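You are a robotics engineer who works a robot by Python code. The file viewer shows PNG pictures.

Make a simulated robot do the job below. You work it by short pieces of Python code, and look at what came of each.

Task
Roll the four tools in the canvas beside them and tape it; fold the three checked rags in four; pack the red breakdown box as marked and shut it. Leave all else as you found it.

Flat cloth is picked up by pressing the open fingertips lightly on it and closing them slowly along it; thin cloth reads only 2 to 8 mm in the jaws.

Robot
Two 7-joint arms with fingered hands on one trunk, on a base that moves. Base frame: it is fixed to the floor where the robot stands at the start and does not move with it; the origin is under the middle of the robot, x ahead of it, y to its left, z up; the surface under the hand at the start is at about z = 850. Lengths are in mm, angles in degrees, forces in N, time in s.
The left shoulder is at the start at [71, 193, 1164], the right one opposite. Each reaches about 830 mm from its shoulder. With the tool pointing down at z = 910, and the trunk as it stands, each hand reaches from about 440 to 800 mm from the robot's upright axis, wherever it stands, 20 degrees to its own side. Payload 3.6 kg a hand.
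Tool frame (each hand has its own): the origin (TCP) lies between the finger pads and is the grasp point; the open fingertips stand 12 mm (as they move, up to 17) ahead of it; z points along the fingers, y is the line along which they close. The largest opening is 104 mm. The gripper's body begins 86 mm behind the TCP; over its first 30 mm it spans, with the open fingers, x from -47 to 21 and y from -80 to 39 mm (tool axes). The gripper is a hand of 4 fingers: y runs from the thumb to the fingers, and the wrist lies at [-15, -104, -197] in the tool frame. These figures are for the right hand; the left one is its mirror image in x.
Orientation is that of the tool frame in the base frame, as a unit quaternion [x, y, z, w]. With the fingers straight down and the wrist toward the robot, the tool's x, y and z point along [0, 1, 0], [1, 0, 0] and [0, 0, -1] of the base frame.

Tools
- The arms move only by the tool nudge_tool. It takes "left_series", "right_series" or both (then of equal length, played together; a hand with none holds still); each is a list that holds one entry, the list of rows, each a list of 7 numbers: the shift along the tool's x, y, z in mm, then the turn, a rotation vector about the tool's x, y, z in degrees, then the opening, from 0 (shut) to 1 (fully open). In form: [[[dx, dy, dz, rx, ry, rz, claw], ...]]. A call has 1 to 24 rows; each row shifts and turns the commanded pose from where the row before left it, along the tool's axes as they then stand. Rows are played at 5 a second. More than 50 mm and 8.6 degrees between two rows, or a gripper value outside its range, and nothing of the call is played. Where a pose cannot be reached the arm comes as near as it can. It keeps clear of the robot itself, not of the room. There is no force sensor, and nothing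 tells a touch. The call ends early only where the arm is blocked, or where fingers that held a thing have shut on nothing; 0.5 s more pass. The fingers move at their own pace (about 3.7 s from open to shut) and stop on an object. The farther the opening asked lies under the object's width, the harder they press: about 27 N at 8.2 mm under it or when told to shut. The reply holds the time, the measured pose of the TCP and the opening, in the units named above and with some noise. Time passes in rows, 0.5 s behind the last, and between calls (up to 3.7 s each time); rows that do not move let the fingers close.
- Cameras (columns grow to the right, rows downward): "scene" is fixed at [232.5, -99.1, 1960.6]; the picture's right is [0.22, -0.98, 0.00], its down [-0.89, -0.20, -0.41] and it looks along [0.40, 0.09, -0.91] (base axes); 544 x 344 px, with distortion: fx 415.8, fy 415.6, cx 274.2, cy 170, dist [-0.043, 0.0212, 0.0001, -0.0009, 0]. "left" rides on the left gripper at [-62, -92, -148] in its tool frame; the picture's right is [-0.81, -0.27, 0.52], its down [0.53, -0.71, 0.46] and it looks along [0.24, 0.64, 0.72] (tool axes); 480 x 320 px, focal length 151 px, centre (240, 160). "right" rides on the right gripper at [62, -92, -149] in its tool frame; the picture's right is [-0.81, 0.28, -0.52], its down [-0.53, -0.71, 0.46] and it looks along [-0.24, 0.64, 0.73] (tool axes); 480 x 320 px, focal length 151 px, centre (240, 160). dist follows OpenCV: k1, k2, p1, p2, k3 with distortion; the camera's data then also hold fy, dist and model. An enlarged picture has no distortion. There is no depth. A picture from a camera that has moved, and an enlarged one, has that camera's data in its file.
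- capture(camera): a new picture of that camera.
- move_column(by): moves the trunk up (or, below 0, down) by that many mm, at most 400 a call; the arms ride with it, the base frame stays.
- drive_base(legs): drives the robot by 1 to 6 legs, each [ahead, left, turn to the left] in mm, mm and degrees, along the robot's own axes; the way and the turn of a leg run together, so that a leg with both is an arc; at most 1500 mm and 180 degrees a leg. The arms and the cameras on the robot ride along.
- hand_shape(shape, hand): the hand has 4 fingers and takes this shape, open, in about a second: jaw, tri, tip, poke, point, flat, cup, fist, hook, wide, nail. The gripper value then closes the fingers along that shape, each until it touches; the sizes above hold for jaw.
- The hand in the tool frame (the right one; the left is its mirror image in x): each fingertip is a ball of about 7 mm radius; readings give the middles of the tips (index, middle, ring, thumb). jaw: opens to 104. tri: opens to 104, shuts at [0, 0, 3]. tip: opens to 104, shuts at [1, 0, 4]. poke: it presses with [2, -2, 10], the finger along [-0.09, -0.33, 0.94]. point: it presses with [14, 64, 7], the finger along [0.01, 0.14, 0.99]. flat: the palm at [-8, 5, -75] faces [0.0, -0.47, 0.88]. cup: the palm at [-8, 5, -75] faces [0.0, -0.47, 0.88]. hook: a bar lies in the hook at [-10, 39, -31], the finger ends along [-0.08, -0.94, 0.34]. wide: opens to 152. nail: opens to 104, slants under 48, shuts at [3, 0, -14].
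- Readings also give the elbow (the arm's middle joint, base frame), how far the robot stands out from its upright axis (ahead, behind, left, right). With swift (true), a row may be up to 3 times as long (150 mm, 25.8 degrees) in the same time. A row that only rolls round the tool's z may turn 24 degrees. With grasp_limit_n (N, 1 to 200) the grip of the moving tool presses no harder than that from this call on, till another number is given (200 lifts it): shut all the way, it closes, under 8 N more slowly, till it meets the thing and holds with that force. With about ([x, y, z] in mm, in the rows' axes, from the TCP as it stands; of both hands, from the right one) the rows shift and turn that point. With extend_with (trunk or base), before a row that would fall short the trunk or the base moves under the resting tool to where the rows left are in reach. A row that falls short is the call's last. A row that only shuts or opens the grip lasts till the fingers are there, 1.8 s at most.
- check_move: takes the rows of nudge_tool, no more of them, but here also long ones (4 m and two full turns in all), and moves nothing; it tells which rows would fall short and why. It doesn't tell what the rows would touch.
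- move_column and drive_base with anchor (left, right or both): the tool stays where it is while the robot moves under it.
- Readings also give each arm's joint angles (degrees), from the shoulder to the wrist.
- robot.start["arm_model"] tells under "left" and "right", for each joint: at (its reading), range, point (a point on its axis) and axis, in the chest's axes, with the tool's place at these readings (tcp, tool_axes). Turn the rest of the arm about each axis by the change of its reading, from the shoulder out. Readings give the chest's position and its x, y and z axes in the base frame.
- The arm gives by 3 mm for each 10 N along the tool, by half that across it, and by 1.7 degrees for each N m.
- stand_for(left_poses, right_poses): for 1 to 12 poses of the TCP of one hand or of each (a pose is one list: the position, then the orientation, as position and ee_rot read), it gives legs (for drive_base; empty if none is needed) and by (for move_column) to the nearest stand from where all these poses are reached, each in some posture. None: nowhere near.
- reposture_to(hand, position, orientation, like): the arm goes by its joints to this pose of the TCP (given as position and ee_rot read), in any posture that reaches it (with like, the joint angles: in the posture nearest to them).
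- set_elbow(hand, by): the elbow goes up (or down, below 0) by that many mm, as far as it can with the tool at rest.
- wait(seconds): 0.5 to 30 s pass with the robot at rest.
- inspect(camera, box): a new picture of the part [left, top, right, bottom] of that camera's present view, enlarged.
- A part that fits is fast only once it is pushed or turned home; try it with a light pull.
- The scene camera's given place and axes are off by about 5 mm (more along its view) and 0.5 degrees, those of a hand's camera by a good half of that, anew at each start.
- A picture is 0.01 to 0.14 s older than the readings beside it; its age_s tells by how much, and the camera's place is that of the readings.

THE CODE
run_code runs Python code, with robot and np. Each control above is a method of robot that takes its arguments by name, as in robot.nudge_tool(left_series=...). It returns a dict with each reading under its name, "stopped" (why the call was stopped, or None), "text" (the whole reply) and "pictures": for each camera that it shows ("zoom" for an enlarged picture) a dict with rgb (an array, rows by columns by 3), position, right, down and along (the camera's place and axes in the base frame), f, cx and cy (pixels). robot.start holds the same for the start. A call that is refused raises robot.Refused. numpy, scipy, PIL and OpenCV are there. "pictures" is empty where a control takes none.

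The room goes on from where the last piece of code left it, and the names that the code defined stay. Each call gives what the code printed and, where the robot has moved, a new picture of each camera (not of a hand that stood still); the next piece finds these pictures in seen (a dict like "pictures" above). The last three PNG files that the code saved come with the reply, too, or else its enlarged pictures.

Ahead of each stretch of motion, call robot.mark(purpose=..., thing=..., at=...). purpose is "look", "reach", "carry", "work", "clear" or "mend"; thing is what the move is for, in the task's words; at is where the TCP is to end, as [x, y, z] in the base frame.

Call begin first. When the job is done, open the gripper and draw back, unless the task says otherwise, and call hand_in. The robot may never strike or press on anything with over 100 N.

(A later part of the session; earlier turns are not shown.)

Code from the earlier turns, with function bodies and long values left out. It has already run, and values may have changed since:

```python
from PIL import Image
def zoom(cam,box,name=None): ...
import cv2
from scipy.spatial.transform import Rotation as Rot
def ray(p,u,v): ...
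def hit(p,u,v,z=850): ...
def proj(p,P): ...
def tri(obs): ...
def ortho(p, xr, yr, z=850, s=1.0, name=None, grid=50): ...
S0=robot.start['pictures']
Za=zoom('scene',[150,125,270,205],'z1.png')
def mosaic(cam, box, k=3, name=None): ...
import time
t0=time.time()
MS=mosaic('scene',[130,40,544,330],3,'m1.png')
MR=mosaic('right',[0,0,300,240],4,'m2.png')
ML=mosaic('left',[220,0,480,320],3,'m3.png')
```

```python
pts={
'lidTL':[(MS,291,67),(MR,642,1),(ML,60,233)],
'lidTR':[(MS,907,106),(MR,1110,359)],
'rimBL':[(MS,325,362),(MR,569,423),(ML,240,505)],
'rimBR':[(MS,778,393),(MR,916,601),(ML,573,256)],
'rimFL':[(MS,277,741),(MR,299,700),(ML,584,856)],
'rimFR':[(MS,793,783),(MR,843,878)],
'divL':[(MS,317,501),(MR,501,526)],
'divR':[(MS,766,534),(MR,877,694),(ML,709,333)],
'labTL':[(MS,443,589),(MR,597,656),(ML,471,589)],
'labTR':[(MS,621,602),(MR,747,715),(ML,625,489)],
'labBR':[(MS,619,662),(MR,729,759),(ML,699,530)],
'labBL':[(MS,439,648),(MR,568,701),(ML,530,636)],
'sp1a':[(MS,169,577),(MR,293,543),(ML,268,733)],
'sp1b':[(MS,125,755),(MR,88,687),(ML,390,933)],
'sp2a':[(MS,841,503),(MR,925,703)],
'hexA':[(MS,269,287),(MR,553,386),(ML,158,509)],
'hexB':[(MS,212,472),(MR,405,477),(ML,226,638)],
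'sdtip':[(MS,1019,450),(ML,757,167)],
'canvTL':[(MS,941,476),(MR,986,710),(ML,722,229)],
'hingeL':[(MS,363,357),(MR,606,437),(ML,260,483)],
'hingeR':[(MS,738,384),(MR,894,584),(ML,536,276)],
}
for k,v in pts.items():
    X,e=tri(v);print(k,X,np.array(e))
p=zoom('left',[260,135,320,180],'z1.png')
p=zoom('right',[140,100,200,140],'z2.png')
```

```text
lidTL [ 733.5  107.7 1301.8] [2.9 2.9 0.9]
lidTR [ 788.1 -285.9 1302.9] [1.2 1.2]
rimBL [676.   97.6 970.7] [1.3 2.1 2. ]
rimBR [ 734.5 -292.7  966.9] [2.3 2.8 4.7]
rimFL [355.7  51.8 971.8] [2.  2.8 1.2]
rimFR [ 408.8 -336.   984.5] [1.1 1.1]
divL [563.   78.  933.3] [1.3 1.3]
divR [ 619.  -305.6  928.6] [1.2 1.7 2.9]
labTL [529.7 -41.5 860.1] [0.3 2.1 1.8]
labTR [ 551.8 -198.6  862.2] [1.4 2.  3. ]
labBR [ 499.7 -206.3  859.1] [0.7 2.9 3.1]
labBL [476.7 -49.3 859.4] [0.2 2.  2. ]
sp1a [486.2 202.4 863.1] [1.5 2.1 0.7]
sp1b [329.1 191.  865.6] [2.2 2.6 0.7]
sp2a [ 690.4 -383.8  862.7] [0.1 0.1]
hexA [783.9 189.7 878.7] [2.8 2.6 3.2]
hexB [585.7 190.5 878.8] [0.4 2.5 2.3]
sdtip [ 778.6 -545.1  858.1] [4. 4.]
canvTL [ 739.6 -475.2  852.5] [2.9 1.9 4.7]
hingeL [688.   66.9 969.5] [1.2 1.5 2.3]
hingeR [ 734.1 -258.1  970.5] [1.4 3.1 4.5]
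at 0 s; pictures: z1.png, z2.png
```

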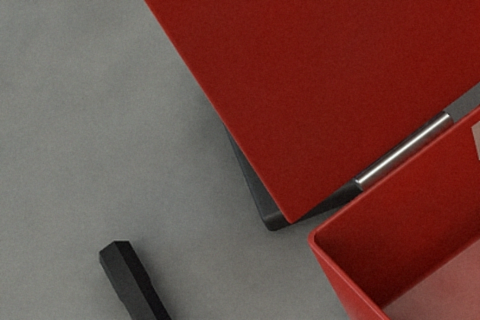

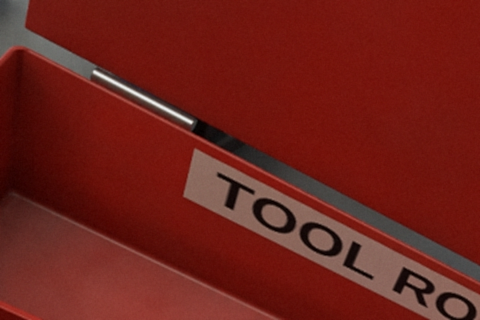

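```python
from scipy.spatial.transform import Slerp
R0=np.array([[0,1,0],[1,0,0],[0,0,-1]],float).T
def ori(yaw=0,pitch=0,roll=0):
    # pitch>0: fingers point away from the wrist side (tool +y); roll>0: fingers lean toward tool +x
    return Rot.from_euler('z',yaw,degrees=True).as_matrix()@R0@Rot.from_euler('x',-pitch,degrees=True).as_matrix()@Rot.from_euler('y',roll,degrees=True).as_matrix()
print(ori(0,30)[:,2],ori(0,0,30)[:,2])
ST={'last':robot.start}
CMD={}
def meas(h,r=None):
    r=r or ST['last']; return np.array(r[h+'_position'],float),Rot.from_quat(r[h+'_ee_rot']).as_matrix()
def sync(hs=('left','right')):
    for h in hs:
        p,R=meas(h); CMD[h]=[p,R,CMD[h][2] if h in CMD else 1.0]
sync()
def quat(R): return Rot.from_matrix(R).as_quat().tolist()
def angd(A,B): return np.degrees(Rot.from_matrix(A.T@B).magnitude())
def expand(h,wps):
    cur=CMD[h]; out=[cur]
    for w in wps:
        w=list(w)+[None]*(3-len(w))
        cur=[np.array(w[0],float) if w[0] is not None else cur[0], w[1] if w[1] is not None else cur[1], w[2] if w[2] is not None else cur[2]]
        out.append(cur)
    return out
def plan(left=None,right=None,step=40,ang=8,n=None):
    W={h:expand(h,w) for h,w in (('left',left),('right',right)) if w}
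    K=max(len(v) for v in W.values())
    for h in W:
        while len(W[h])<K: W[h].append(W[h][-1])
    poses={h:[] for h in W}
    for k in range(1,K):
        st=step[k-1] if hasattr(step,'__len__') else step
        m=1
        for h in W:
            a,b=W[h][k-1],W[h][k]
            m=max(m,int(np.ceil(np.linalg.norm(b[0]-a[0])/st-1e-6)),int(np.ceil(angd(a[1],b[1])/ang-1e-6)))
        if n is not None: m=max(m,n[k-1] if hasattr(n,'__len__') else n)
        for h in W:
            a,b=W[h][k-1],W[h][k]
            rv=Rot.from_matrix(a[1].T@b[1]).as_rotvec()
            for i in range(1,m+1):
                t=i/m
                poses[h].append([a[0]+(b[0]-a[0])*t,a[1]@Rot.from_rotvec(rv*t).as_matrix(),a[2]+(b[2]-a[2])*t])
    return poses
def rows_of(start,ps):
    rows=[];p,R=start[0],start[1]
    for q,Q,c in ps:
        rows.append([float(x) for x in (*(R.T@(q-p)),*np.degrees(Rot.from_matrix(R.T@Q).as_rotvec()),np.clip(c,0,1))]);p,R=q,Q
    return rows
def show(r=None):
    r=r or ST['last']
    for h in('left','right'):
        p,R=meas(h,r)
        print(h,p,'err',p-CMD[h][0],'%.1f'%angd(R,CMD[h][1]),'w',r[h+'_gripper_width'],'q',r[h+'_joint angles'],'elb',r[h+'_elbow'])
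    print('t',r['clock'],'base',r['robot x, y, heading'],'chest',r['chest position'],'stopped',r['stopped'])
def play(poses,quiet=False,**kw):
    N=len(next(iter(poses.values())))
    nch=int(np.ceil(N/24)); 
    for c in range(nch):
        i,j=c*N//nch,(c+1)*N//nch
        args={h+'_series':[rows_of(CMD[h],poses[h][i:j])] for h in poses}
        r=robot.nudge_tool(**args,**kw); ST['last']=r
        for h in poses: CMD[h]=list(poses[h][j-1])
        if r['stopped']:
            print('STOPPED',r['stopped']); show(); sync(list(poses)); return r
    if not quiet: show()
    return r
def go(left=None,right=None,step=40,ang=8,n=None,quiet=False,**kw):
    return play(plan(left,right,step,ang,n),quiet,**kw)
def chk(left=None,right=None):
    poses=plan(left,right,step=1e9,ang=170)
    r=robot.check_move(**{h+'_series':[rows_of(CMD[h],poses[h])] for h in poses})
    print(r['text']); return r
# arm model
AM=robot.start['arm_model']
def fk(h,q,chest=None):
    m=AM[h]; Rr=np.eye(3);t=np.zeros(3);P=[];A=[]
    for i in range(7):
        a=np.array(m['axis'][i]);a=a/np.linalg.norm(a);c=np.array(m['point'][i])
        P.append(Rr@c+t);A.append(Rr@a)
        Ri=Rot.from_rotvec(a*np.radians(q[i]-m['at'][i])).as_matrix()
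        t=Rr@(c-Ri@c)+t;Rr=Rr@Ri
    p=Rr@np.array(m['tcp'])+t;R=Rr@np.array(m['tool_axes']).T
    if chest is None: chest=(np.array(ST['last']['chest position']),np.array(ST['last']['chest axes']).T)
    c,C=chest
    return C@p+c,C@R,np.array(P)@C.T+c,np.array(A)@C.T
print(fk('left',robot.start['left_joint angles'])[:3])
chk(left=[([660,215,1130],ori(-90)),([685,190,880],)],right=[([340,50,1200],ori(45)),([408,197,1000],ori(90)),([408,197,865],)])
```

```text
[ 0.5  0.  -0.9] [ 0.   0.5 -0.9]
(array([ 522. ,  184.6, 1294. ]), array([[ 0.,  1.,  0.],
       [ 1., -0.,  0.],
       [ 0.,  0., -1.]]), array([[  71.2,  124.6, 1163.8],
       [  71.2,  192.6, 1163.8],
       [ 127.5,  254.9, 1205.1],
       [ 271.2,  378.8, 1317.1],
       [ 329.6,  335.5, 1380.9],
       [ 417.5,  199.6, 1491.1],
       [ 450.6,  199.6, 1447.3]]))
left hand would fall short: row 1, 2, 3 (row 1: joint 7 at its end (1 is at the shoulder); short by 141.0 mm and 58.0 degrees; no clear posture reaches the last pose from here; it does with the base 100.0 mm ahead and 0.0 to the left; it does with the tool turned by [21.0, -21.0, 0.0] degrees about the base axes; with extend_with the robot looks for a place from which the rows are in reach)
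right hand would fall short: row 1, 2, 3 (row 1: the arm would meet the robot's body; short by 128.0 mm and 17.0 degrees; another posture of the arm reaches the last pose; with extend_with the robot looks for a place from which the rows are in reach)
left fingertips at the last pose, as now bent (base frame): [[679.0, 132.0, 877.0], [696.0, 131.0, 876.0], [713.0, 130.0, 880.0], [685.0, 249.0, 878.0]]
right fingertips at the last pose, as now bent (base frame): [[401.0, 255.0, 862.0], [418.0, 256.0, 861.0], [435.0, 256.0, 865.0], [407.0, 138.0, 863.0]]
at 0 s; pictures: scene
```

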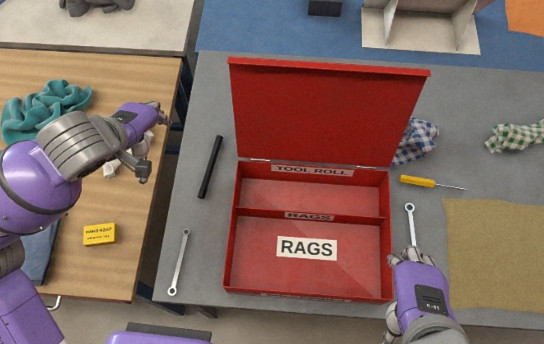

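```python
def rotm(a,th):
    K=np.array([[0,-a[2],a[1]],[a[2],0,-a[0]],[-a[1],a[0],0]]);return np.eye(3)+np.sin(th)*K+(1-np.cos(th))*K@K
_AM={h:dict(ax=[np.array(a)/np.linalg.norm(a) for a in AM[h]['axis']],pt=[np.array(a) for a in AM[h]['point']],at=np.array(AM[h]['at']),rg=np.array(AM[h]['range']),tcp=np.array(AM[h]['tcp']),T=np.array(AM[h]['tool_axes']).T) for h in AM}
def chest_now():
    return (np.array(ST['last']['chest position']),np.array(ST['last']['chest axes']).T)
def fk(h,q,chest=None):
    m=_AM[h]; Rr=np.eye(3);t=np.zeros(3);P=[];A=[]
    for i in range(7):
        a=m['ax'][i];c=m['pt'][i]
        P.append(Rr@c+t);A.append(Rr@a)
        Ri=rotm(a,np.radians(q[i]-m['at'][i]))
        t=Rr@(c-Ri@c)+t;Rr=Rr@Ri
    c,C=chest or chest_now()
    return C@(Rr@m['tcp']+t)+c,C@Rr@m['T'],np.array(P)@C.T+c,np.array(A)@C.T
def ik(h,p,R,q0,chest=None,it=80):
    q=np.array(q0,float);rg=_AM[h]['rg']
    for k in range(it):
        pp,RR,P,A=fk(h,q,chest)
        e=np.r_[(p-pp)/300,Rot.from_matrix(R@RR.T).as_rotvec()]
        if np.linalg.norm(e)<2e-3: return q,True
        J=np.vstack([np.cross(A,pp-P).T/300,A.T])
        free=np.ones(7,bool)
        for _ in range(3):
            Jf=J*free; dq=Jf.T@np.linalg.solve(Jf@Jf.T+2e-3*np.eye(6),e)
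            bad=((q<=rg[:,0]+2.01)&(dq<0))|((q>=rg[:,1]-2.01)&(dq>0))
            if not bad.any(): break
            free&=~bad
        dq=np.degrees(dq); s=min(1,20/max(1e-9,np.abs(dq).max()))
        q=np.clip(q+dq*s,rg[:,0]+2,rg[:,1]-2)
    return q,False
def allik(h,p,R,chest=None,n=40,seed=0):
    rs=np.random.RandomState(seed);rg=_AM[h]['rg'];out=[]
    for i in range(n):
        q,ok=ik(h,np.array(p,float),R,rs.uniform(rg[:,0],rg[:,1]),chest,50)
        if ok: out.append((q,fk(h,q,chest)[2][3]))
    return out
for yaw in(0,-45,-90,45):
    print('yaw',yaw)
    s=allik('left',[550,190,865],ori(yaw),n=25)
    for q,e in sorted(s,key=lambda x:(x[0][5]>0,x[1][2])): print(q,e)
for pl in ([[685,190,865]+quat(ori(-90))],):
    print(robot.stand_for(left_poses=pl))
```

```text
yaw 0
[ 50.8   7.7  -3.6 111.1   6.5 -95.8   6.1] [215.6 232.6 888.5]
[ 54.5 -20.1  18.9 111.1 -15.  -93.5 -24.1] [225.8  94.  909.7]
[ 54.5 -20.1  18.8 111.1 -15.  -93.6 -24. ] [226.   94.1 909.7]
[ 54.7 -20.7  19.4 111.1 -15.4 -93.4 -24.7] [226.3  91.4 911. ]
[ 64.4  41.1 -37.9 111.1  30.8 -83.2  42.3] [234.7 384.3 977.5]
[ 69.3  45.2 -45.3 111.1  33.6 -80.1  47.2] [240.2 399.2 999.6]
[-63.9 126.6  73.9 111.1  44.7 -58.6  74.7] [ 279.2  426.3 1146.8]
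[-51.6 130.   57.8 111.2  45.9 -52.3  82.3] [ 290.   415.8 1186.2]
[-48.3 131.5  53.3 111.2  46.  -50.2  84.9] [ 293.5  410.8 1198.1]
[-35.7 141.1  34.3 111.1  44.8 -40.1  98.9] [ 309.6  375.6 1252.5]
[  53.6   23.   -16.3  111.2 -162.    92.3 -157.6] [219.6 307.  912.6]
[  62.2   38.8  -34.2  111.1 -150.8   84.7 -140.4] [232.  375.3 966.4]
[  93.5   53.8  -77.7  111.1 -138.9   68.4 -117. ] [ 261.6  427.7 1082. ]
[ 143.9   39.3 -145.   111.1 -135.1   40.4  -81.7] [ 309.1  377.2 1250.6]
yaw -45
[  59.2   -1.5   16.3   98.7   23.  -106.9  -49.2] [254.6 192.8 909.7]
[  62.7  -10.5   25.7   98.7   11.5 -109.9  -59.6] [266.6 148.3 922.8]
[  68.4  -19.7   37.3   98.8   -1.9 -110.9  -71.9] [281.5 104.3 948.9]
[ 61.9  38.2 -24.   98.7  60.3 -77.6 -17.5] [232.7 376.  967.6]
[-60.3 123.7  69.7  98.8  90.2 -33.9  -3.9] [ 267.1  437.1 1157.9]
[-55.  125.   62.3  98.8  93.1 -30.4  -4.1] [ 271.5  433.4 1172.9]
[-45.2 129.2  47.7  98.7 101.2 -22.7  -6.3] [ 281.9  420.9 1204.9]
[  58.2   28.6  -12.5   98.7 -127.4   86.6  156.5] [233.1 336.5 937.3]
[ 139.4   47.7 -139.9   98.6  -71.7   18.2  170. ] [ 288.3  410.6 1222.9]
[141.4 -19.1 143.5  98.7 109.   62.5  50. ] [ 357.   107.  1259.5]
[141.6 -18.9 143.7  98.7 108.8  62.3  49.9] [ 357.   107.8 1260.1]
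[-31.8 143.1  22.4  98.7 -19.3   7.8 127.5] [ 306.9  371.3 1267.3]
[-30.8 145.   19.8  98.7  -0.1   7.4 109.9] [ 309.9  363.5 1273.4]
[-30.8 145.   19.7  98.7   0.8   7.4 109. ] [ 309.8  363.5 1273.5]
yaw -90
[ 75.6  32.1 -28.5  74.1  80.  -95.1 -68.1] [287.7 346.5 997.4]
[ 77.2  34.5 -33.4  74.2  83.8 -92.1 -67.6] [ 287.5  355.9 1006.5]
[-64.  134.   74.5  74.1 131.2 -59.7 -78. ] [ 307.6  397.4 1145.6]
[-54.3 137.1  57.   74.1 145.3 -54.3 -85.3] [ 316.6  386.9 1178.5]
[ 135.9   -9.2  145.    74.2 -102.1  -77.7 -143.8] [ 374.8  159.1 1233.8]
[ 75.6  32.1 -28.6  74.1 -99.9  95.  111.9] [287.7 346.6 997.6]
[-64.  134.   74.5  74.1 -48.8  59.7 102. ] [ 307.6  397.5 1145.6]
[ 132.9   38.2 -137.9   74.2  -19.5   50.7   86. ] [ 325.8  370.1 1206.9]
[-43.9 145.   34.4  74.2 -10.5  49.5  80.4] [ 331.1  358.  1220.9]
[135.8  -9.2 145.   74.1  77.9  77.7  36.2] [ 374.8  159.2 1233.5]
yaw 45
[ 53.6 -19.8   4.7 105.  -44.6 -94.7  26.1] [222.4  89.2 909.5]
[ 53.6 -20.2   5.  104.9 -44.9 -94.3  25.8] [222.3  87.4 910.2]
[ 53.7 -20.5   5.3 104.9 -45.2 -94.1  25.6] [222.2  85.9 910.8]
[  58.6   11.9  -23.   104.9  -12.4 -111.5   57.1] [249.  245.5 911.2]
[ 99.7  40.4 -84.4 104.9  39.4 -99.1 107.1] [ 314.7  372.9 1084. ]
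[-64.  140.6  74.5 104.9  49.5 -89.7 116.7] [ 329.7  368.7 1144.6]
[-53.  144.3  59.8 104.9  56.1 -81.6 122.8] [ 338.5  354.2 1188.6]
[-51.7 145.   57.9 104.9  57.  -80.4 123.6] [ 339.6  351.3 1194.6]
[-51.6 145.   57.8 104.9  57.  -80.4 123.6] [ 339.6  351.3 1194.7]
[-51.6 145.   57.8 104.9  57.1 -80.4 123.6] [ 339.6  351.3 1194.8]
[  53.4  -11.6   -2.2  104.9  142.4  100.4 -147.3] [226.4 128.5 899.2]
[  53.5  -17.9    3.   104.9  137.    96.1 -152.4] [223.2  98.4 906.5]
[  53.7  -20.7    5.5  104.9  134.7   93.9 -154.6] [222.2  85.  911.1]
[  75.8   32.7  -52.2  104.9 -161.5  109.9  -93. ] [285.4 341.6 990.3]
[  79.8   35.   -58.   104.9 -156.9  108.4  -88.6] [ 291.4  351.5 1007.4]
[  86.1   37.7  -66.5  104.9 -151.   105.7  -82.9] [ 299.7  362.1 1032.5]
{'stopped': None, 'text': 'legs: [[225.0, -75.0, 0.0]]\nby: 0.0', 'legs': [[225.0, -75.0, 0.0]], 'by': 0.0, 'pictures': {}}
at 0 s; pictures: scene
```

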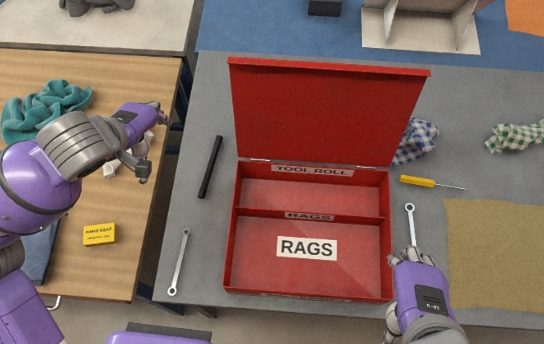

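```python
print('leg foot',hit(MR,358,880,0),hit(MR,371,863,0),'blue leg',hit(MR,250,855,0),hit(MR,268,840,0))
P=S0['right']
print('feet',hit(P,66,266,30),hit(P,100,278,60),hit(P,35,260,450),hit(P,95,275,450))
print('bar',hit(P,268,263,20),hit(P,315,268,20),hit(P,279,259,20))
def jpath(h,q1,q0=None,n=10,chest=None):
    q0=np.array(ST['last'][h+'_joint angles']) if q0 is None else np.array(q0)
    for t in np.linspace(0,1,n+1):
        p,R,P,A=fk(h,q0+(np.array(q1)-q0)*t,chest);print('%.1f'%t,p,'wrist',P[5],'elb',P[3])
qL,ok=ik('left',np.array([520,260,1120.]),ori(-80),[90,45,-40,80,90,-80,-50]);print(qL,ok)
jpath('left',qL)
qR,ok=ik('right',np.array([420,-150,1120.]),ori(60),[80,40,-30,90,70,-80,-30]);print(qR,ok)
jpath('right',qR)
p=zoom('right',[0,190,160,320],'z1.png')
```

```text
leg foot [342.3 190.1   0. ] [371.8 193.8   0. ] blue leg [318.3 339.4   0. ] [346.  337.7   0. ]
feet [ 95.1 101.8  30. ] [ 94.9 -97.3  60. ] [128.2 124.3 450. ] [141.  -95.6 450. ]
bar [  576.6 -1377.     20. ] [  751.5 -2101.4    20. ] [  659.6 -1518.9    20. ]
[ 106.6   48.3  -37.7   78.5  102.8 -106.6  -44.6] True
0.0 [ 522.   184.6 1294. ] wrist [ 417.5  199.6 1491.1] elb [ 271.2  378.8 1317.1]
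0.1 [ 511.5   78.9 1318.4] wrist [ 431.4  212.1 1479.2] elb [ 280.2  382.  1300.3]
0.2 [ 488.3   16.9 1398.7] wrist [ 444.9  225.7 1466.1] elb [ 287.6  385.3 1282.9]
0.3 [ 488.    24.9 1503.3] wrist [ 457.8  240.4 1451.7] elb [ 293.6  388.7 1265.1]
0.4 [ 530.3   96.7 1580.8] wrist [ 470.   256.1 1435.9] elb [ 297.9  392.2 1247.1]
0.5 [ 606.3  197.4 1588.3] wrist [ 481.2  272.6 1418.9] elb [ 300.7  395.7 1229. ]
0.6 [ 683.2  282.2 1515.1] wrist [ 491.3  290.  1400.6] elb [ 302.   399.2 1210.8]
0.7 [ 723.2  320.5 1387.7] wrist [ 500.1  308.1 1381.2] elb [ 301.7  402.8 1192.8]
0.8 [ 703.4  310.4 1254.4] wrist [ 507.3  326.7 1360.7] elb [ 299.9  406.5 1175.1]
0.9 [ 626.9  277.9 1159.4] wrist [ 512.9  345.9 1339.3] elb [ 296.7  410.1 1157.8]
1.0 [ 520.  260. 1120.] wrist [ 516.6  365.4 1317.1] elb [ 292.   413.8 1141. ]
[  92.7   43.5  -21.2  120.3   93.2 -105.5    6. ] True
0.0 [ 341.8 -244.9 1351.9] wrist [ 237.1 -259.7 1549.1] elb [  51.5 -411.6 1387. ]
0.1 [ 349.9 -191.5 1386.6] wrist [ 232.8 -319.8 1527.5] elb [  43.2 -444.7 1347.9]
0.2 [ 346.  -177.6 1465.8] wrist [ 234.5 -369.1 1496.7] elb [  43.5 -471.2 1304.6]
0.3 [ 346.  -226.8 1548.4] wrist [ 243.7 -405.1 1460.2] elb [  52.9 -490.4 1259.8]
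0.4 [ 370.  -322.3 1587. ] wrist [ 260.3 -426.  1421.9] elb [  71.4 -501.6 1216. ]
0.5 [ 427.  -414.3 1556.3] wrist [ 283.2 -431.  1385.8] elb [  98.2 -504.6 1175.6]
0.6 [ 501.7 -449.9 1466. ] wrist [ 309.7 -419.9 1355.2] elb [ 131.9 -499.2 1140.9]
0.7 [ 559.1 -407.5 1349.7] wrist [ 336.5 -393.9 1332.6] elb [ 170.7 -485.5 1113.7]
0.8 [ 565.1 -309.7 1242.6] wrist [ 359.7 -354.8 1319.2] elb [ 212.2 -464.  1095.4]
0.9 [ 510.4 -208.1 1164.7] wrist [ 375.6 -305.  1314.6] elb [ 254.  -435.2 1086.4]
1.0 [ 420. -150. 1120.] wrist [ 380.7 -247.9 1317.3] elb [ 293.3 -399.9 1086.9]
at 0 s; pictures: z1.png
```

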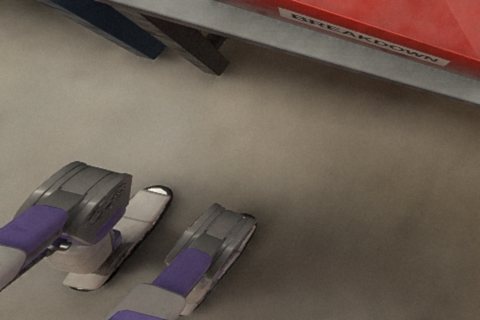

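```python
for z in (850,856):
    c=[hit(MS,64,783,z),hit(MS,207,29,z),hit(MS,1240,88,z),hit(MS,760,832,z)]
    print(z,np.array(c),np.degrees(np.arctan2(*(c[1]-c[0])[[1,0]])),np.degrees(np.arctan2(*(c[2]-c[1])[[1,0]]))+90,np.degrees(np.arctan2(*(c[3]-c[0])[[1,0]]))+90)
def chest_at(x,y,hd,base=None):
    c,C=chest_now(); bx,by,bh=ST['last']['robot x, y, heading']
    Rz=Rot.from_euler('z',hd-bh,degrees=True).as_matrix()
    return Rz@(c-np.array([bx,by,0]))+np.array([x,y,0]),Rz@C
ch=chest_at(85,110,0)
for h,p,R,q0 in (('left',[685,190,865],ori(-90),qL),('left',[640,230,1080],ori(-85),qL),('right',[404,197,865],ori(86),qR),('right',[420,130,1060],ori(80),qR)):
    q,ok=ik(h,np.array(p,float),R,q0,ch);print(h,p,ok,q,fk(h,q,ch)[2][[3,5]].ravel())
print(robot.stand_for(left_poses=[[685,190,865]+quat(ori(-90))],right_poses=[[404,197,865]+quat(ori(86))]))
```

```text
850 [[ 294.5  238.4  850. ]
 [1103.5  359.2  850. ]
 [1276.2 -771.7  850. ]
 [ 386.7 -346.8  850. ]] 8.492340646724887 8.682341905171327 8.95285213038791
856 [[ 294.2  236.5  856. ]
 [1098.8  356.7  856. ]
 [1270.6 -768.1  856. ]
 [ 385.9 -345.5  856. ]] 8.492340646724893 8.682341905171327 8.95285213038791
left [685, 190, 865] True [ 91.   20.9 -50.9  57.5  86.6 -81.6 -65.4] [ 428.9  394.2 1041.7  699.9  294.4 1062.2]
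left [640, 230, 1080] True [106.1  31.8 -44.8  77.5  96.  -97.5 -40.2] [ 428.5  451.2 1125.   645.8  335.3 1277.2]
right [404, 197, 865] True [ 65.3  18.8 -58.9 126.   52.  -84.2  -4.2] [ 350.4 -158.2  929.7  411.6   91.8 1062.3]
right [420, 130, 1060] True [ 92.2  21.9 -40.4 132.4  83.3 -99.5  16.1] [ 432.6 -179.6 1052.5  416.5   24.4 1257.3]
{'stopped': None, 'text': 'legs: [[225.0, -75.0, 0.0]]\nby: 0.0', 'legs': [[225.0, -75.0, 0.0]], 'by': 0.0, 'pictures': {}}
at 0 s; pictures: scene
```

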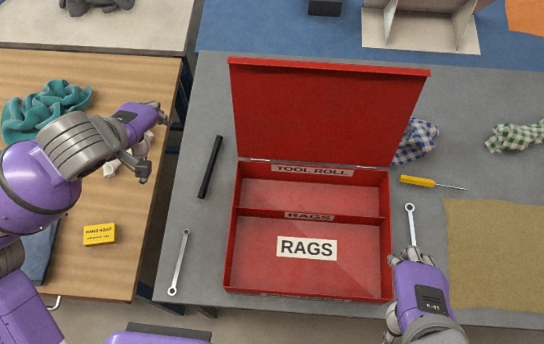

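```python
def swivel(h,p,R,q0,chest=None,n=14,dq=12):
    # walk along the self-motion in both directions
    q,ok=ik(h,np.array(p,float),R,q0,chest)
    if not ok: return []
    out=[q]
    for sg in(1,-1):
        qq=q.copy();prev=None
        for i in range(n):
            pp,RR,P,A=fk(h,qq,chest);J=np.vstack([np.cross(A,pp-P).T/300,A.T]);v=np.linalg.svd(J)[2][-1]
            if prev is None: v=v*np.sign(v[2]+1e-9)*sg
            elif v@prev<0: v=-v
            prev=v
            q2,ok=ik(h,np.array(p,float),R,qq+v*dq,chest)
            if not ok or np.abs(q2-qq).max()<1: break
            qq=q2;out.append(qq) if sg==1 else out.insert(0,qq)
    return out
for p,R in(([404,197,865],ori(86)),([420,150,1020],ori(86))):
    for q in swivel('right',p,R,qR,ch,n=7,dq=18): print(q,fk('right',q,ch)[2][3])
    print()
```

```text
[ 131.8   16.8 -124.4  126.    52.1  -26.1   45.3] [ 457.9 -147.7 1218.4]
[ 124.4   20.9 -117.1  126.    57.2  -33.3   35.1] [ 457.2 -168.1 1181.6]
[ 115.4   24.4 -108.3  126.    59.7  -41.6   26.8] [ 451.4 -184.7 1138.7]
[105.4  26.6 -98.5 126.   60.2 -50.1  20. ] [ 440.3 -194.6 1093.7]
[ 95.1  27.1 -88.3 126.   59.5 -58.7  13.9] [ 424.3 -197.2 1049.2]
[ 84.8  26.  -78.1 126.   57.9 -67.2   8.1] [ 403.8 -192.2 1006.2]
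[ 74.7  23.2 -68.2 126.   55.4 -75.7   2.2] [ 379.1 -179.3  965.9]
[ 65.3  18.8 -58.9 126.   52.  -84.2  -4.2] [ 350.4 -158.2  929.7]
[ 56.6  12.9 -50.5 126.   47.5 -92.6 -11.2] [ 318.7 -129.2  899.9]
[  49.     5.8  -43.   126.    41.8 -100.4  -19.2] [285.9 -93.3 878.6]
[  42.4   -2.1  -36.7  126.    34.9 -107.2  -28. ] [253.8 -52.7 867.3]
[  36.8  -10.4  -31.3  126.    27.  -112.7  -37.8] [224.6 -10.3 866.4]

[ 153.8   32.3 -115.2  130.7  108.3  -31.3    3.5] [ 390.7 -225.5 1314.4]
[ 144.6   35.2 -105.6  130.7  101.8  -39.7    7.4] [ 404.  -237.7 1276.2]
[134.5  36.6 -95.1 130.7  97.  -48.5   9.5] [ 415.  -243.9 1235.2]
[124.1  36.6 -84.3 130.7  93.1 -57.4  10.5] [ 423.2 -243.7 1192.8]
[113.7  34.9 -73.5 130.7  89.5 -66.5  10.7] [ 428.5 -236.7 1149.6]
[103.8  31.6 -63.1 130.7  86.  -76.1  10.3] [ 430.5 -222.4 1105.8]
[ 94.6  26.6 -53.4 130.7  82.4 -86.2   9.3] [ 428.5 -199.9 1062.5]
[ 86.3  20.1 -44.5 130.7  78.4 -96.7   7.5] [ 421.8 -169.  1021.7]
[  79.3   12.1  -36.9  130.7   73.6 -107.5    4.7] [ 410.6 -129.5  986.7]
[  76.2    7.8  -33.4  130.7   70.8 -112.9    2.9] [ 403.1 -107.4  972.2]
at 0 s; pictures: none, as the robot has not moved
```

```python
def do(name,**kw):
    r=getattr(robot,name)(**kw); ST['last']=r; sync(); show(r); return r
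robot.mark(purpose='reach',thing='tools',at=[685,190,865])
r=do('drive_base',legs=[[85,110,0]])
qL1,ok=ik('left',np.array([650,235,1050.]),ori(-88),[106,32,-45,77,96,-97,-40]);print(qL1,ok);jpath('left',qL1)
qR1,ok=ik('right',np.array([420,150,1020.]),ori(86),[124,36.6,-84,130.7,93,-57,10.5]);print(qR1,ok);jpath('right',qR1)
```

```text
left [ 602.4  287.6 1294. ] err [0. 0. 0.] 0.0 w 103.7 q [154.7, 41.7, -79.1, 86.7, -91.2, 100.3, -135.2] elb [352.0, 482.0, 1317.0]
right [ 422.2 -141.9 1352. ] err [0. 0. 0.] 0.0 w 103.7 q [39.0, 131.9, 42.6, 101.6, -52.5, 90.0, -143.6] elb [132.0, -308.0, 1387.0]
t 5.9 base [80.3, 105.6, -0.3] chest [134.1, 103.3, 1173.3] stopped stopped in leg 1: the robot was blocked (the scanner: something stands in the base's way); the commanded pose is now the measured one
[104.2  31.8 -45.7  72.7  95.7 -97.2 -48.5] True
0.0 [ 602.6  287.6 1294. ] wrist [ 498.1  302.7 1491.1] elb [ 352.   481.9 1317.1]
0.1 [ 594.9  175.6 1308.5] wrist [ 518.1  302.9 1475.5] elb [ 366.3  477.8 1301.9]
0.2 [ 574.5  100.  1374.1] wrist [ 537.8  304.  1458.1] elb [ 379.5  473.7 1285.2]
0.3 [ 577.2   84.9 1466.3] wrist [ 557.   305.8 1438.9] elb [ 391.2  469.6 1267.2]
0.4 [ 624.4  127.6 1539.6] wrist [ 575.5  308.5 1417.7] elb [ 401.4  465.6 1247.9]
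0.5 [ 708.8  201.1 1550.5] wrist [ 593.2  312.  1394.5] elb [ 410.   461.6 1227.6]
0.6 [ 796.9  267.8 1481.8] wrist [ 609.9  316.2 1369.2] elb [ 416.8  457.6 1206.4]
0.7 [ 847.6  299.2 1352.7] wrist [ 625.3  321.1 1341.8] elb [ 421.7  453.7 1184.4]
0.8 [ 834.1  289.5 1209.2] wrist [ 639.2  326.8 1312.3] elb [ 424.7  449.8 1161.8]
0.9 [ 758.6  257.6 1099.7] wrist [ 651.3  333.  1280.7] elb [ 425.7  446.  1138.7]
1.0 [ 650.  235. 1050.] wrist [ 661.3  339.9 1247.2] elb [ 424.7  442.2 1115.5]
[124.1  34.8 -84.4 129.1  92.8 -57.4  10.4] True
0.0 [ 422.1 -141.8 1351.9] wrist [ 317.5 -156.5 1549.1] elb [ 131.8 -308.4 1387. ]
0.1 [ 426.  -114.  1357.3] wrist [ 319.9 -233.3 1514.1] elb [ 117.1 -345.6 1340.8]
0.2 [ 431.8 -101.1 1397.5] wrist [ 332.  -289.9 1464.3] elb [ 117.2 -374.3 1289.5]
0.3 [ 449.1 -120.  1446. ] wrist [ 356.  -319.8 1407.9] elb [ 133.  -393.1 1238.5]
0.4 [ 489.9 -156.5 1469.4] wrist [ 389.6 -319.7 1353.9] elb [ 163.2 -401.1 1192.9]
0.5 [ 555.1 -172.2 1449.3] wrist [ 426.5 -290.6 1309.8] elb [ 204.9 -398.1 1157.6]
0.6 [ 622.  -132.2 1389.3] wrist [ 458.1 -237.1 1279. ] elb [ 253.9 -384.2 1135.9]
0.7 [ 652.4  -36.  1303.8] wrist [ 476.4 -167.  1260. ] elb [ 305.  -360.4 1129.5]
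0.8 [ 619.4   76.8 1205.4] wrist [ 476.6  -90.1 1247.8] elb [ 353.2 -327.9 1138.3]
0.9 [ 529.6  150.7 1105. ] wrist [ 458.6  -16.5 1235.5] elb [ 393.6 -288.4 1160.6]
1.0 [ 419.9  150.  1019.9] wrist [ 427.5   44.8 1217.2] elb [ 422.7 -243.7 1193.2]
at 6 s; pictures: scene, right, left
```

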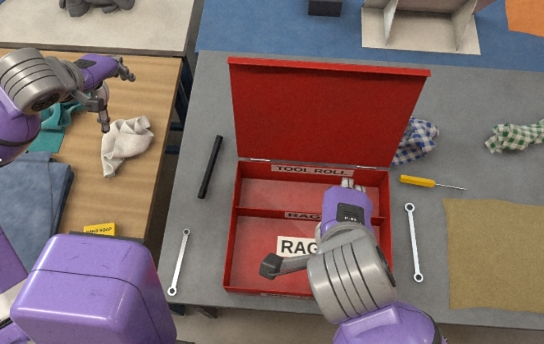

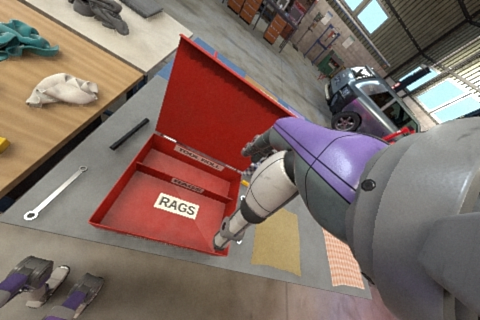

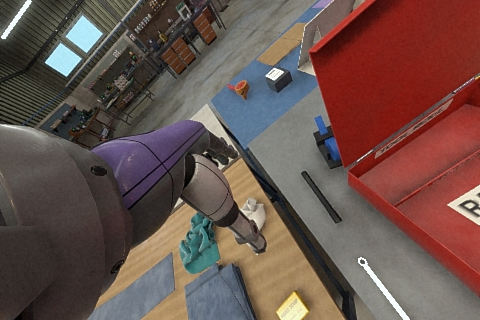

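```python
L1=dict(seen['left']);R1=dict(seen['right']);S1=dict(seen['scene'])
D1=zoom('left',[290,105,380,175],'z1.png')
p=zoom('left',[215,30,335,110],'z2.png')
R1m=mosaic('right',[200,130,400,310],4,'z3.png')
```

```text
at 6 s; pictures: z1.png, z2.png, z3.png
```

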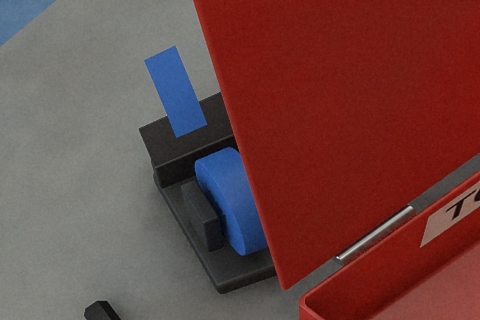

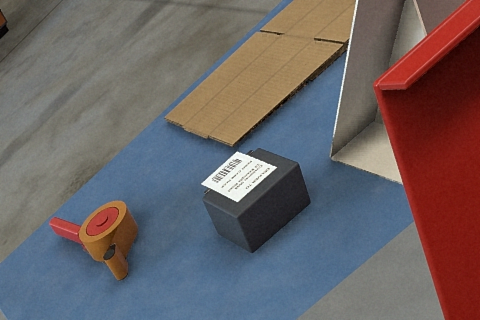

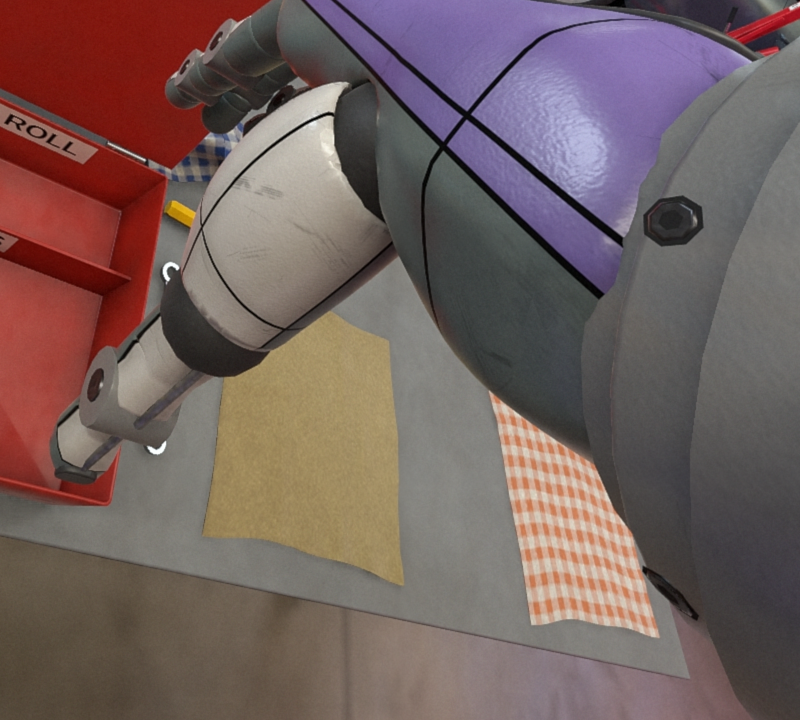

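```python
def repost(h,p,R,q0):
    q,ok=ik(h,np.array(p,float),R,q0);print('aim',q,ok)
    c=CMD[h][2]
    r=robot.reposture_to(hand=h,position=[float(x) for x in p],orientation=quat(R),like=[float(x) for x in q]);ST['last']=r
    if r['stopped']: sync([h])
    else: CMD[h]=[np.array(p,float),R,c]
    show(r);return r
robot.mark(purpose='reach',thing='box spanner (tool)',at=[685,190,865])
try:
    r=repost('left',[630,280,1110],ori(-80),qL1)
except robot.Refused as e: print(e)
```

```text
aim [ 108.2   38.5  -42.2   77.8   98.2 -100.8  -38.9] True
left [ 630.2  280.1 1110. ] err [0.2 0.1 0. ] 0.2 w 103.7 q [108.7, 38.6, -42.7, 77.7, 98.4, -100.7, -38.9] elb [408.0, 475.0, 1140.1]
right [ 422.2 -141.9 1352. ] err [0. 0. 0.] 0.0 w 103.7 q [39.0, 131.9, 42.7, 101.4, -52.4, 90.1, -143.7] elb [132.0, -308.0, 1386.0]
t 11.2 base [80.3, 105.6, -0.3] chest [134.3, 103.3, 1172.5] stopped None
at 11 s; pictures: scene, left
```

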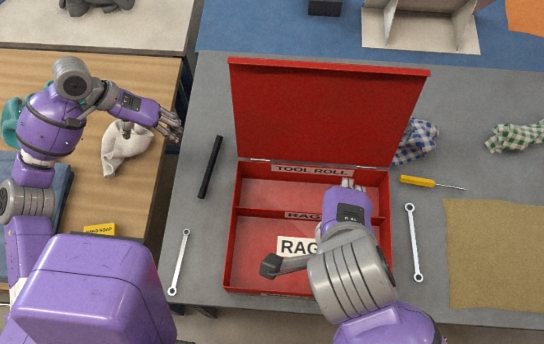

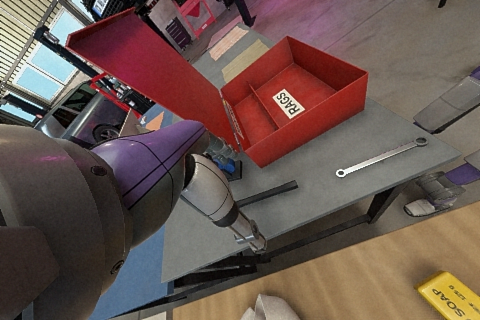

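```python
L2=dict(seen['left'])
A1=zoom('left',[325,115,445,195],'z1.png')
A2=zoom('left',[200,135,320,215],'z2.png')
A3=zoom('left',[160,10,310,110],'z3.png')
```

```text
at 11 s; pictures: z1.png, z2.png, z3.png
```

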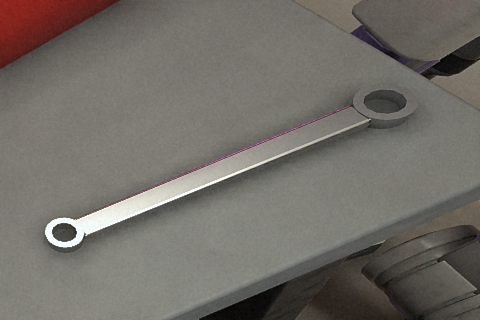

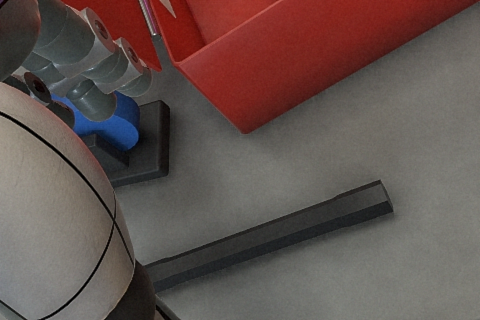

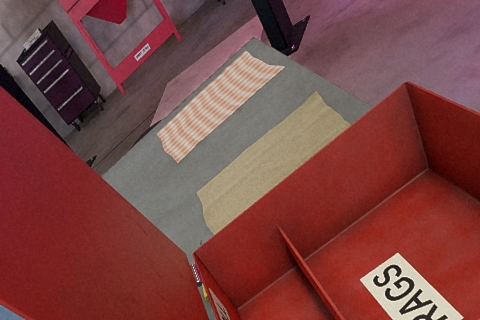

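```python
for nm,o in {'small':[(A1,64,232),(ML,268,733),(MR,293,543)],'large':[(A1,386,101),(ML,390,933),(MR,88,687)],
  'smallLL':[(A1,64,232),(ML,268,733)],'largeLL':[(A1,386,101),(ML,390,933)],
  'smallS':[(A1,64,232),(MS,169,577)],'largeS':[(A1,386,101),(MS,125,755)]}.items():
    print(nm,*tri(o))
print('box bottom corner',hit(A2,245,133,852),hit(A2,245,133,856))
print('table corner',tri([(MS,64,783),(L2,462,152)]))
for z in (860,865,870): print(z,hit(A2,381,181,z),hit(A2,392,211,z),hit(Za,313,45,z),hit(Za,233,311,z))
print('shank w',hit(A1,200,168,860),hit(A1,207,186,860))
print('ring', hit(A1,353,102,862),hit(A1,418,101,862),hit(A1,45,234,862),hit(A1,84,231,862))
A4=zoom('left',[400,125,440,155],'z1.png')
A5=zoom('left',[265,170,310,200],'z2.png')
```

```text
small [487.8 203.2 860.5] [0.6172569738587981, 1.8161641835799311, 1.304893229967734]
large [330.3 192.6 861.8] [1.0199534579704042, 2.4309327717877616, 1.786917394100506]
smallLL [487.1 203.1 858.4] [1.030084776402198, 1.0300847764021264]
largeLL [327.9 192.  857.3] [0.8440977566073127, 0.8440977566073358]
smallS [486.9 203.4 858.5] [1.3467765327378134, 1.3467765327376389]
largeS [328.2 192.3 857.6] [0.8733124110569878, 0.8733124110570619]
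box bottom corner [679.1  97.8 852. ] [677.9 100.4 856. ]
table corner (array([295.6, 237.1, 849.8]), [1.6371830220140113, 1.63718302201403])
860 [592.2 181.1 860. ] [592.7 203.4 860. ] [795.5 198.8 860. ] [592.  195.3 860. ]
865 [591.7 183.3 865. ] [592.3 205.4 865. ] [793.  197.4 865. ] [590.4 193.9 865. ]
870 [591.2 185.6 870. ] [591.8 207.3 870. ] [790.4 196.1 870. ] [588.7 192.6 870. ]
shank w [413.  193.7 860. ] [416.  204.8 860. ]
ring [341.3 188.1 862. ] [322.4 199.1 862. ] [497.9 201.4 862. ] [479.4 207.4 862. ]
at 11 s; pictures: z1.png, z2.png
```

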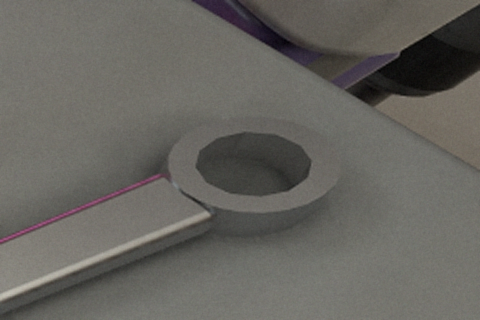

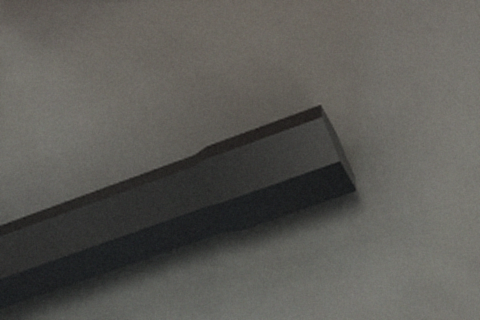

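```python
print(hit(A5,321,117,867),hit(A5,339,161,867),hit(Za,304,43,867),hit(Za,319,44,867))
chk(left=[([690,200,960],ori(-90)),([690,194,863],)])
robot.mark(purpose='reach',thing='box spanner (tool)',at=[692,194,863])
r=go(left=[([685,205,990],ori(-90),0.5),([690,195,915],None,0.42)])
print(r['left_fingertips'])
```

```text
[592.6 186.  867. ] [592.4 198.3 867. ] [792.1 203.5 867. ] [793.6 193.  867. ]
every row is in reach
left fingertips at the last pose, as now bent (base frame): [[684.0, 136.0, 860.0], [701.0, 135.0, 859.0], [718.0, 134.0, 863.0], [690.0, 253.0, 861.0]]
left [690.5 194.7 915. ] err [ 0.5 -0.3  0. ] 0.1 w 45.4 q [96.0, 21.6, -49.1, 56.6, 87.7, -86.8, -63.9] elb [435.0, 390.0, 1066.0]
right [ 422.3 -142.  1352.1] err [ 0.1 -0.1  0.1] 0.0 w 103.7 q [39.0, 131.9, 42.7, 101.4, -52.4, 90.1, -143.7] elb [132.0, -308.0, 1386.0]
t 12.9 base [80.3, 105.6, -0.3] chest [134.4, 103.2, 1172.5] stopped None
[[-5.0, 29.1, 3.5], [11.0, 28.4, 4.2], [27.4, 30.1, 0.1], [0.2, -31.0, 2.7]]
at 13 s; pictures: scene, left
```

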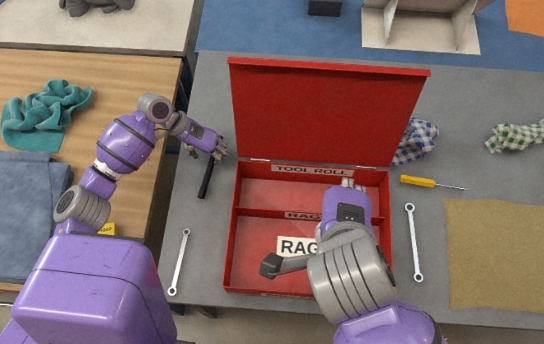

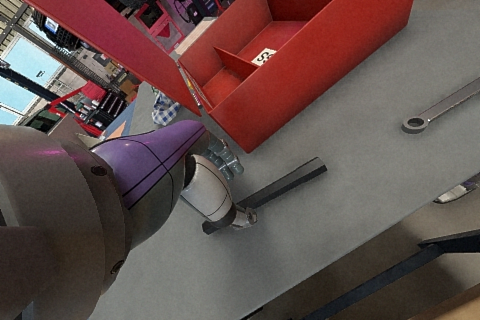

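```python
L3=dict(seen['left'])
B1=zoom('left',[190,135,340,235],'z1.png')
ortho(B1,(560,830),(130,260),z=867,s=4,name='z2.png',grid=20)
B2=zoom('left',[385,90,460,140],'z3.png')
```

```text
at 13 s; pictures: z1.png, z2.png, z3.png
```

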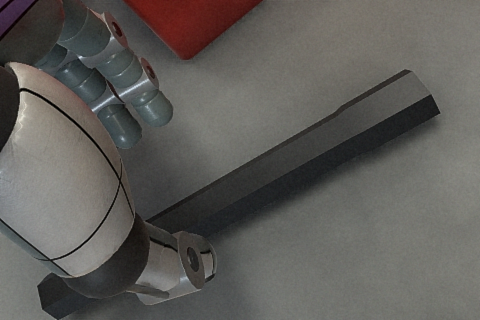

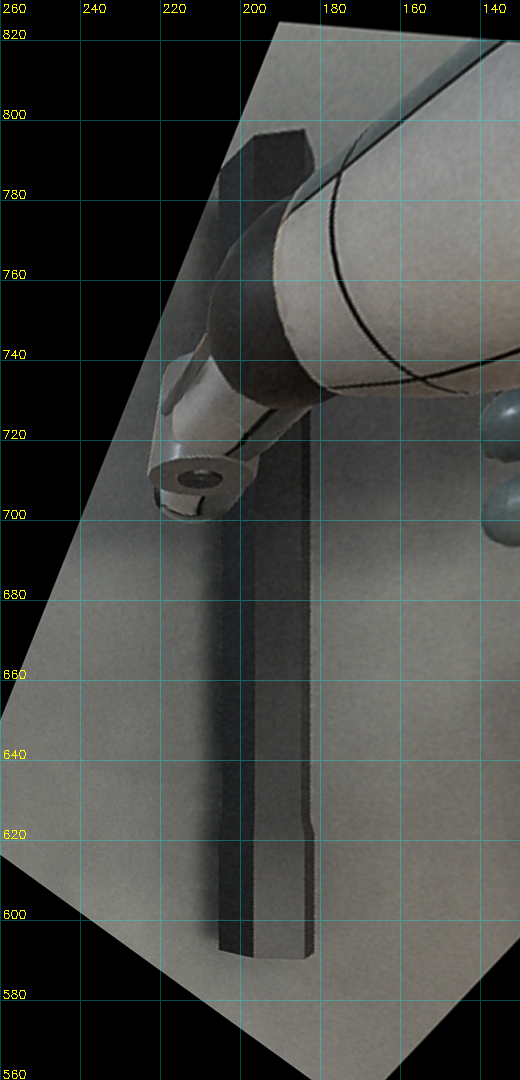

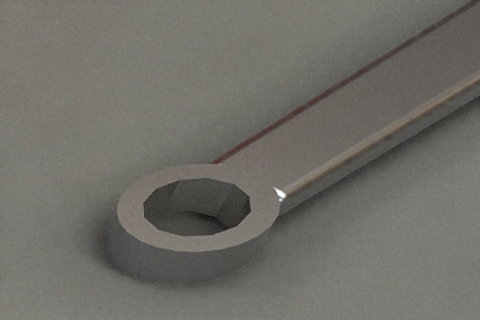

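```python
a=tri([(B1,411,70),(A5,321,117)]);b=tri([(B1,432,94),(A5,339,161)]);print(a,b)
print(tri([(B2,197,205),(A1,64,232)]))
yc=(a[0][1]+b[0][1])/2
r=go(left=[([687,yc,863.5],None,0.42),(None,None,0.0)],n=[2,1],grasp_limit_n=20)
print(r['left_fingertips'])
robot.mark(purpose='carry',thing='box spanner (tool)',at=[600,270,1080])
r=go(left=[([687,yc,890],),([680,205,950],)],step=[14,30])
```

```text
(array([591.9, 189. , 875.7]), [0.7996429294632499, 0.7996429294633668]) (array([591.8, 201. , 874.4]), [0.37639143442833434, 0.3763914344284502])
(array([488.5, 203.3, 861.5]), [0.45512112980891006, 0.45512112980896363])
left [686.9 195.  863.5] err [-0.1 -0.   0. ] 0.0 w 17.6 q [91.2, 21.0, -49.3, 55.0, 86.1, -82.8, -67.8] elb [427.0, 387.0, 1042.0]
right [ 422.2 -141.9 1352.1] err [0.  0.  0.1] 0.0 w 103.7 q [39.0, 131.9, 42.7, 101.4, -52.4, 90.1, -143.7] elb [132.0, -308.0, 1386.0]
t 15.5 base [80.3, 105.6, -0.3] chest [134.3, 103.3, 1172.5] stopped None
[[-7.1, 15.8, 4.0], [11.5, 16.6, 2.8], [28.3, 14.1, -0.6], [-1.0, -16.2, 3.1]]
left [680.2 205.1 950.2] err [0.2 0.1 0.2] 0.0 w 17.4 q [97.2, 24.6, -47.9, 62.3, 89.2, -89.8, -59.7] elb [432.0, 406.0, 1076.0]
right [ 422.2 -141.7 1352. ] err [0.  0.2 0. ] 0.0 w 103.7 q [39.0, 131.8, 42.6, 101.6, -52.5, 90.0, -143.6] elb [132.0, -309.0, 1387.0]
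t 17.0 base [80.3, 105.6, -0.3] chest [134.1, 103.4, 1173.7] stopped None
at 17 s; pictures: scene, left
```

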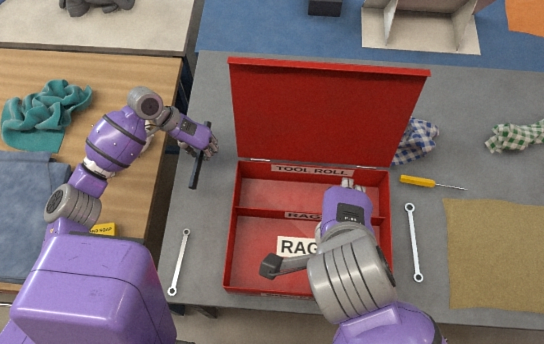

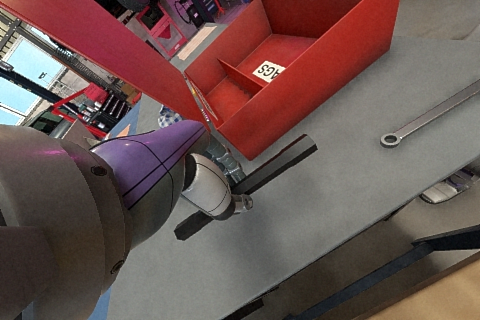

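```python
r=go(left=[([670,250,1020],ori(-70)),([650,340,1090],ori(-25))])
L4=dict(seen['left']) if False else robot.capture(camera='left')['pictures']['left']
print(proj(L4,[900,60,900]))
```

```text
left [ 650.4  339.9 1089.7] err [ 0.4 -0.1 -0.3] 0.1 w 17.0 q [101.2, 50.7, -41.3, 97.3, 73.4, -89.7, 11.7] elb [361.0, 525.0, 1122.0]
right [ 422.4 -141.9 1351.9] err [ 0.2  0.  -0.1] 0.0 w 103.7 q [39.0, 131.8, 42.6, 101.6, -52.5, 90.0, -143.6] elb [132.0, -309.0, 1387.0]
t 19.4 base [80.3, 105.6, -0.3] chest [134.3, 103.3, 1173.5] stopped None
[277.   99.4]
at 19 s; pictures: scene, left
```

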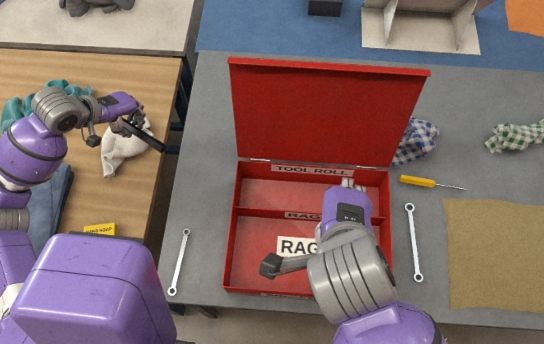

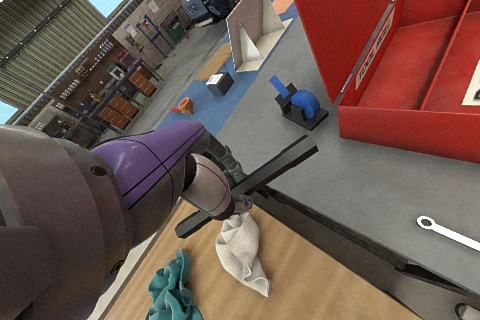

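```python
D2=zoom('left',[255,68,350,135],'z1.png')
D3=zoom('left',[260,70,320,110],'z2.png')
Image.fromarray(D2['rgb']).resize((1440,960),Image.LANCZOS).save('z1.png')
Image.fromarray(D1['rgb']).resize((1440,960),Image.LANCZOS).save('z2.png')
```

```text
at 19 s; pictures: z1.png, z2.png
```

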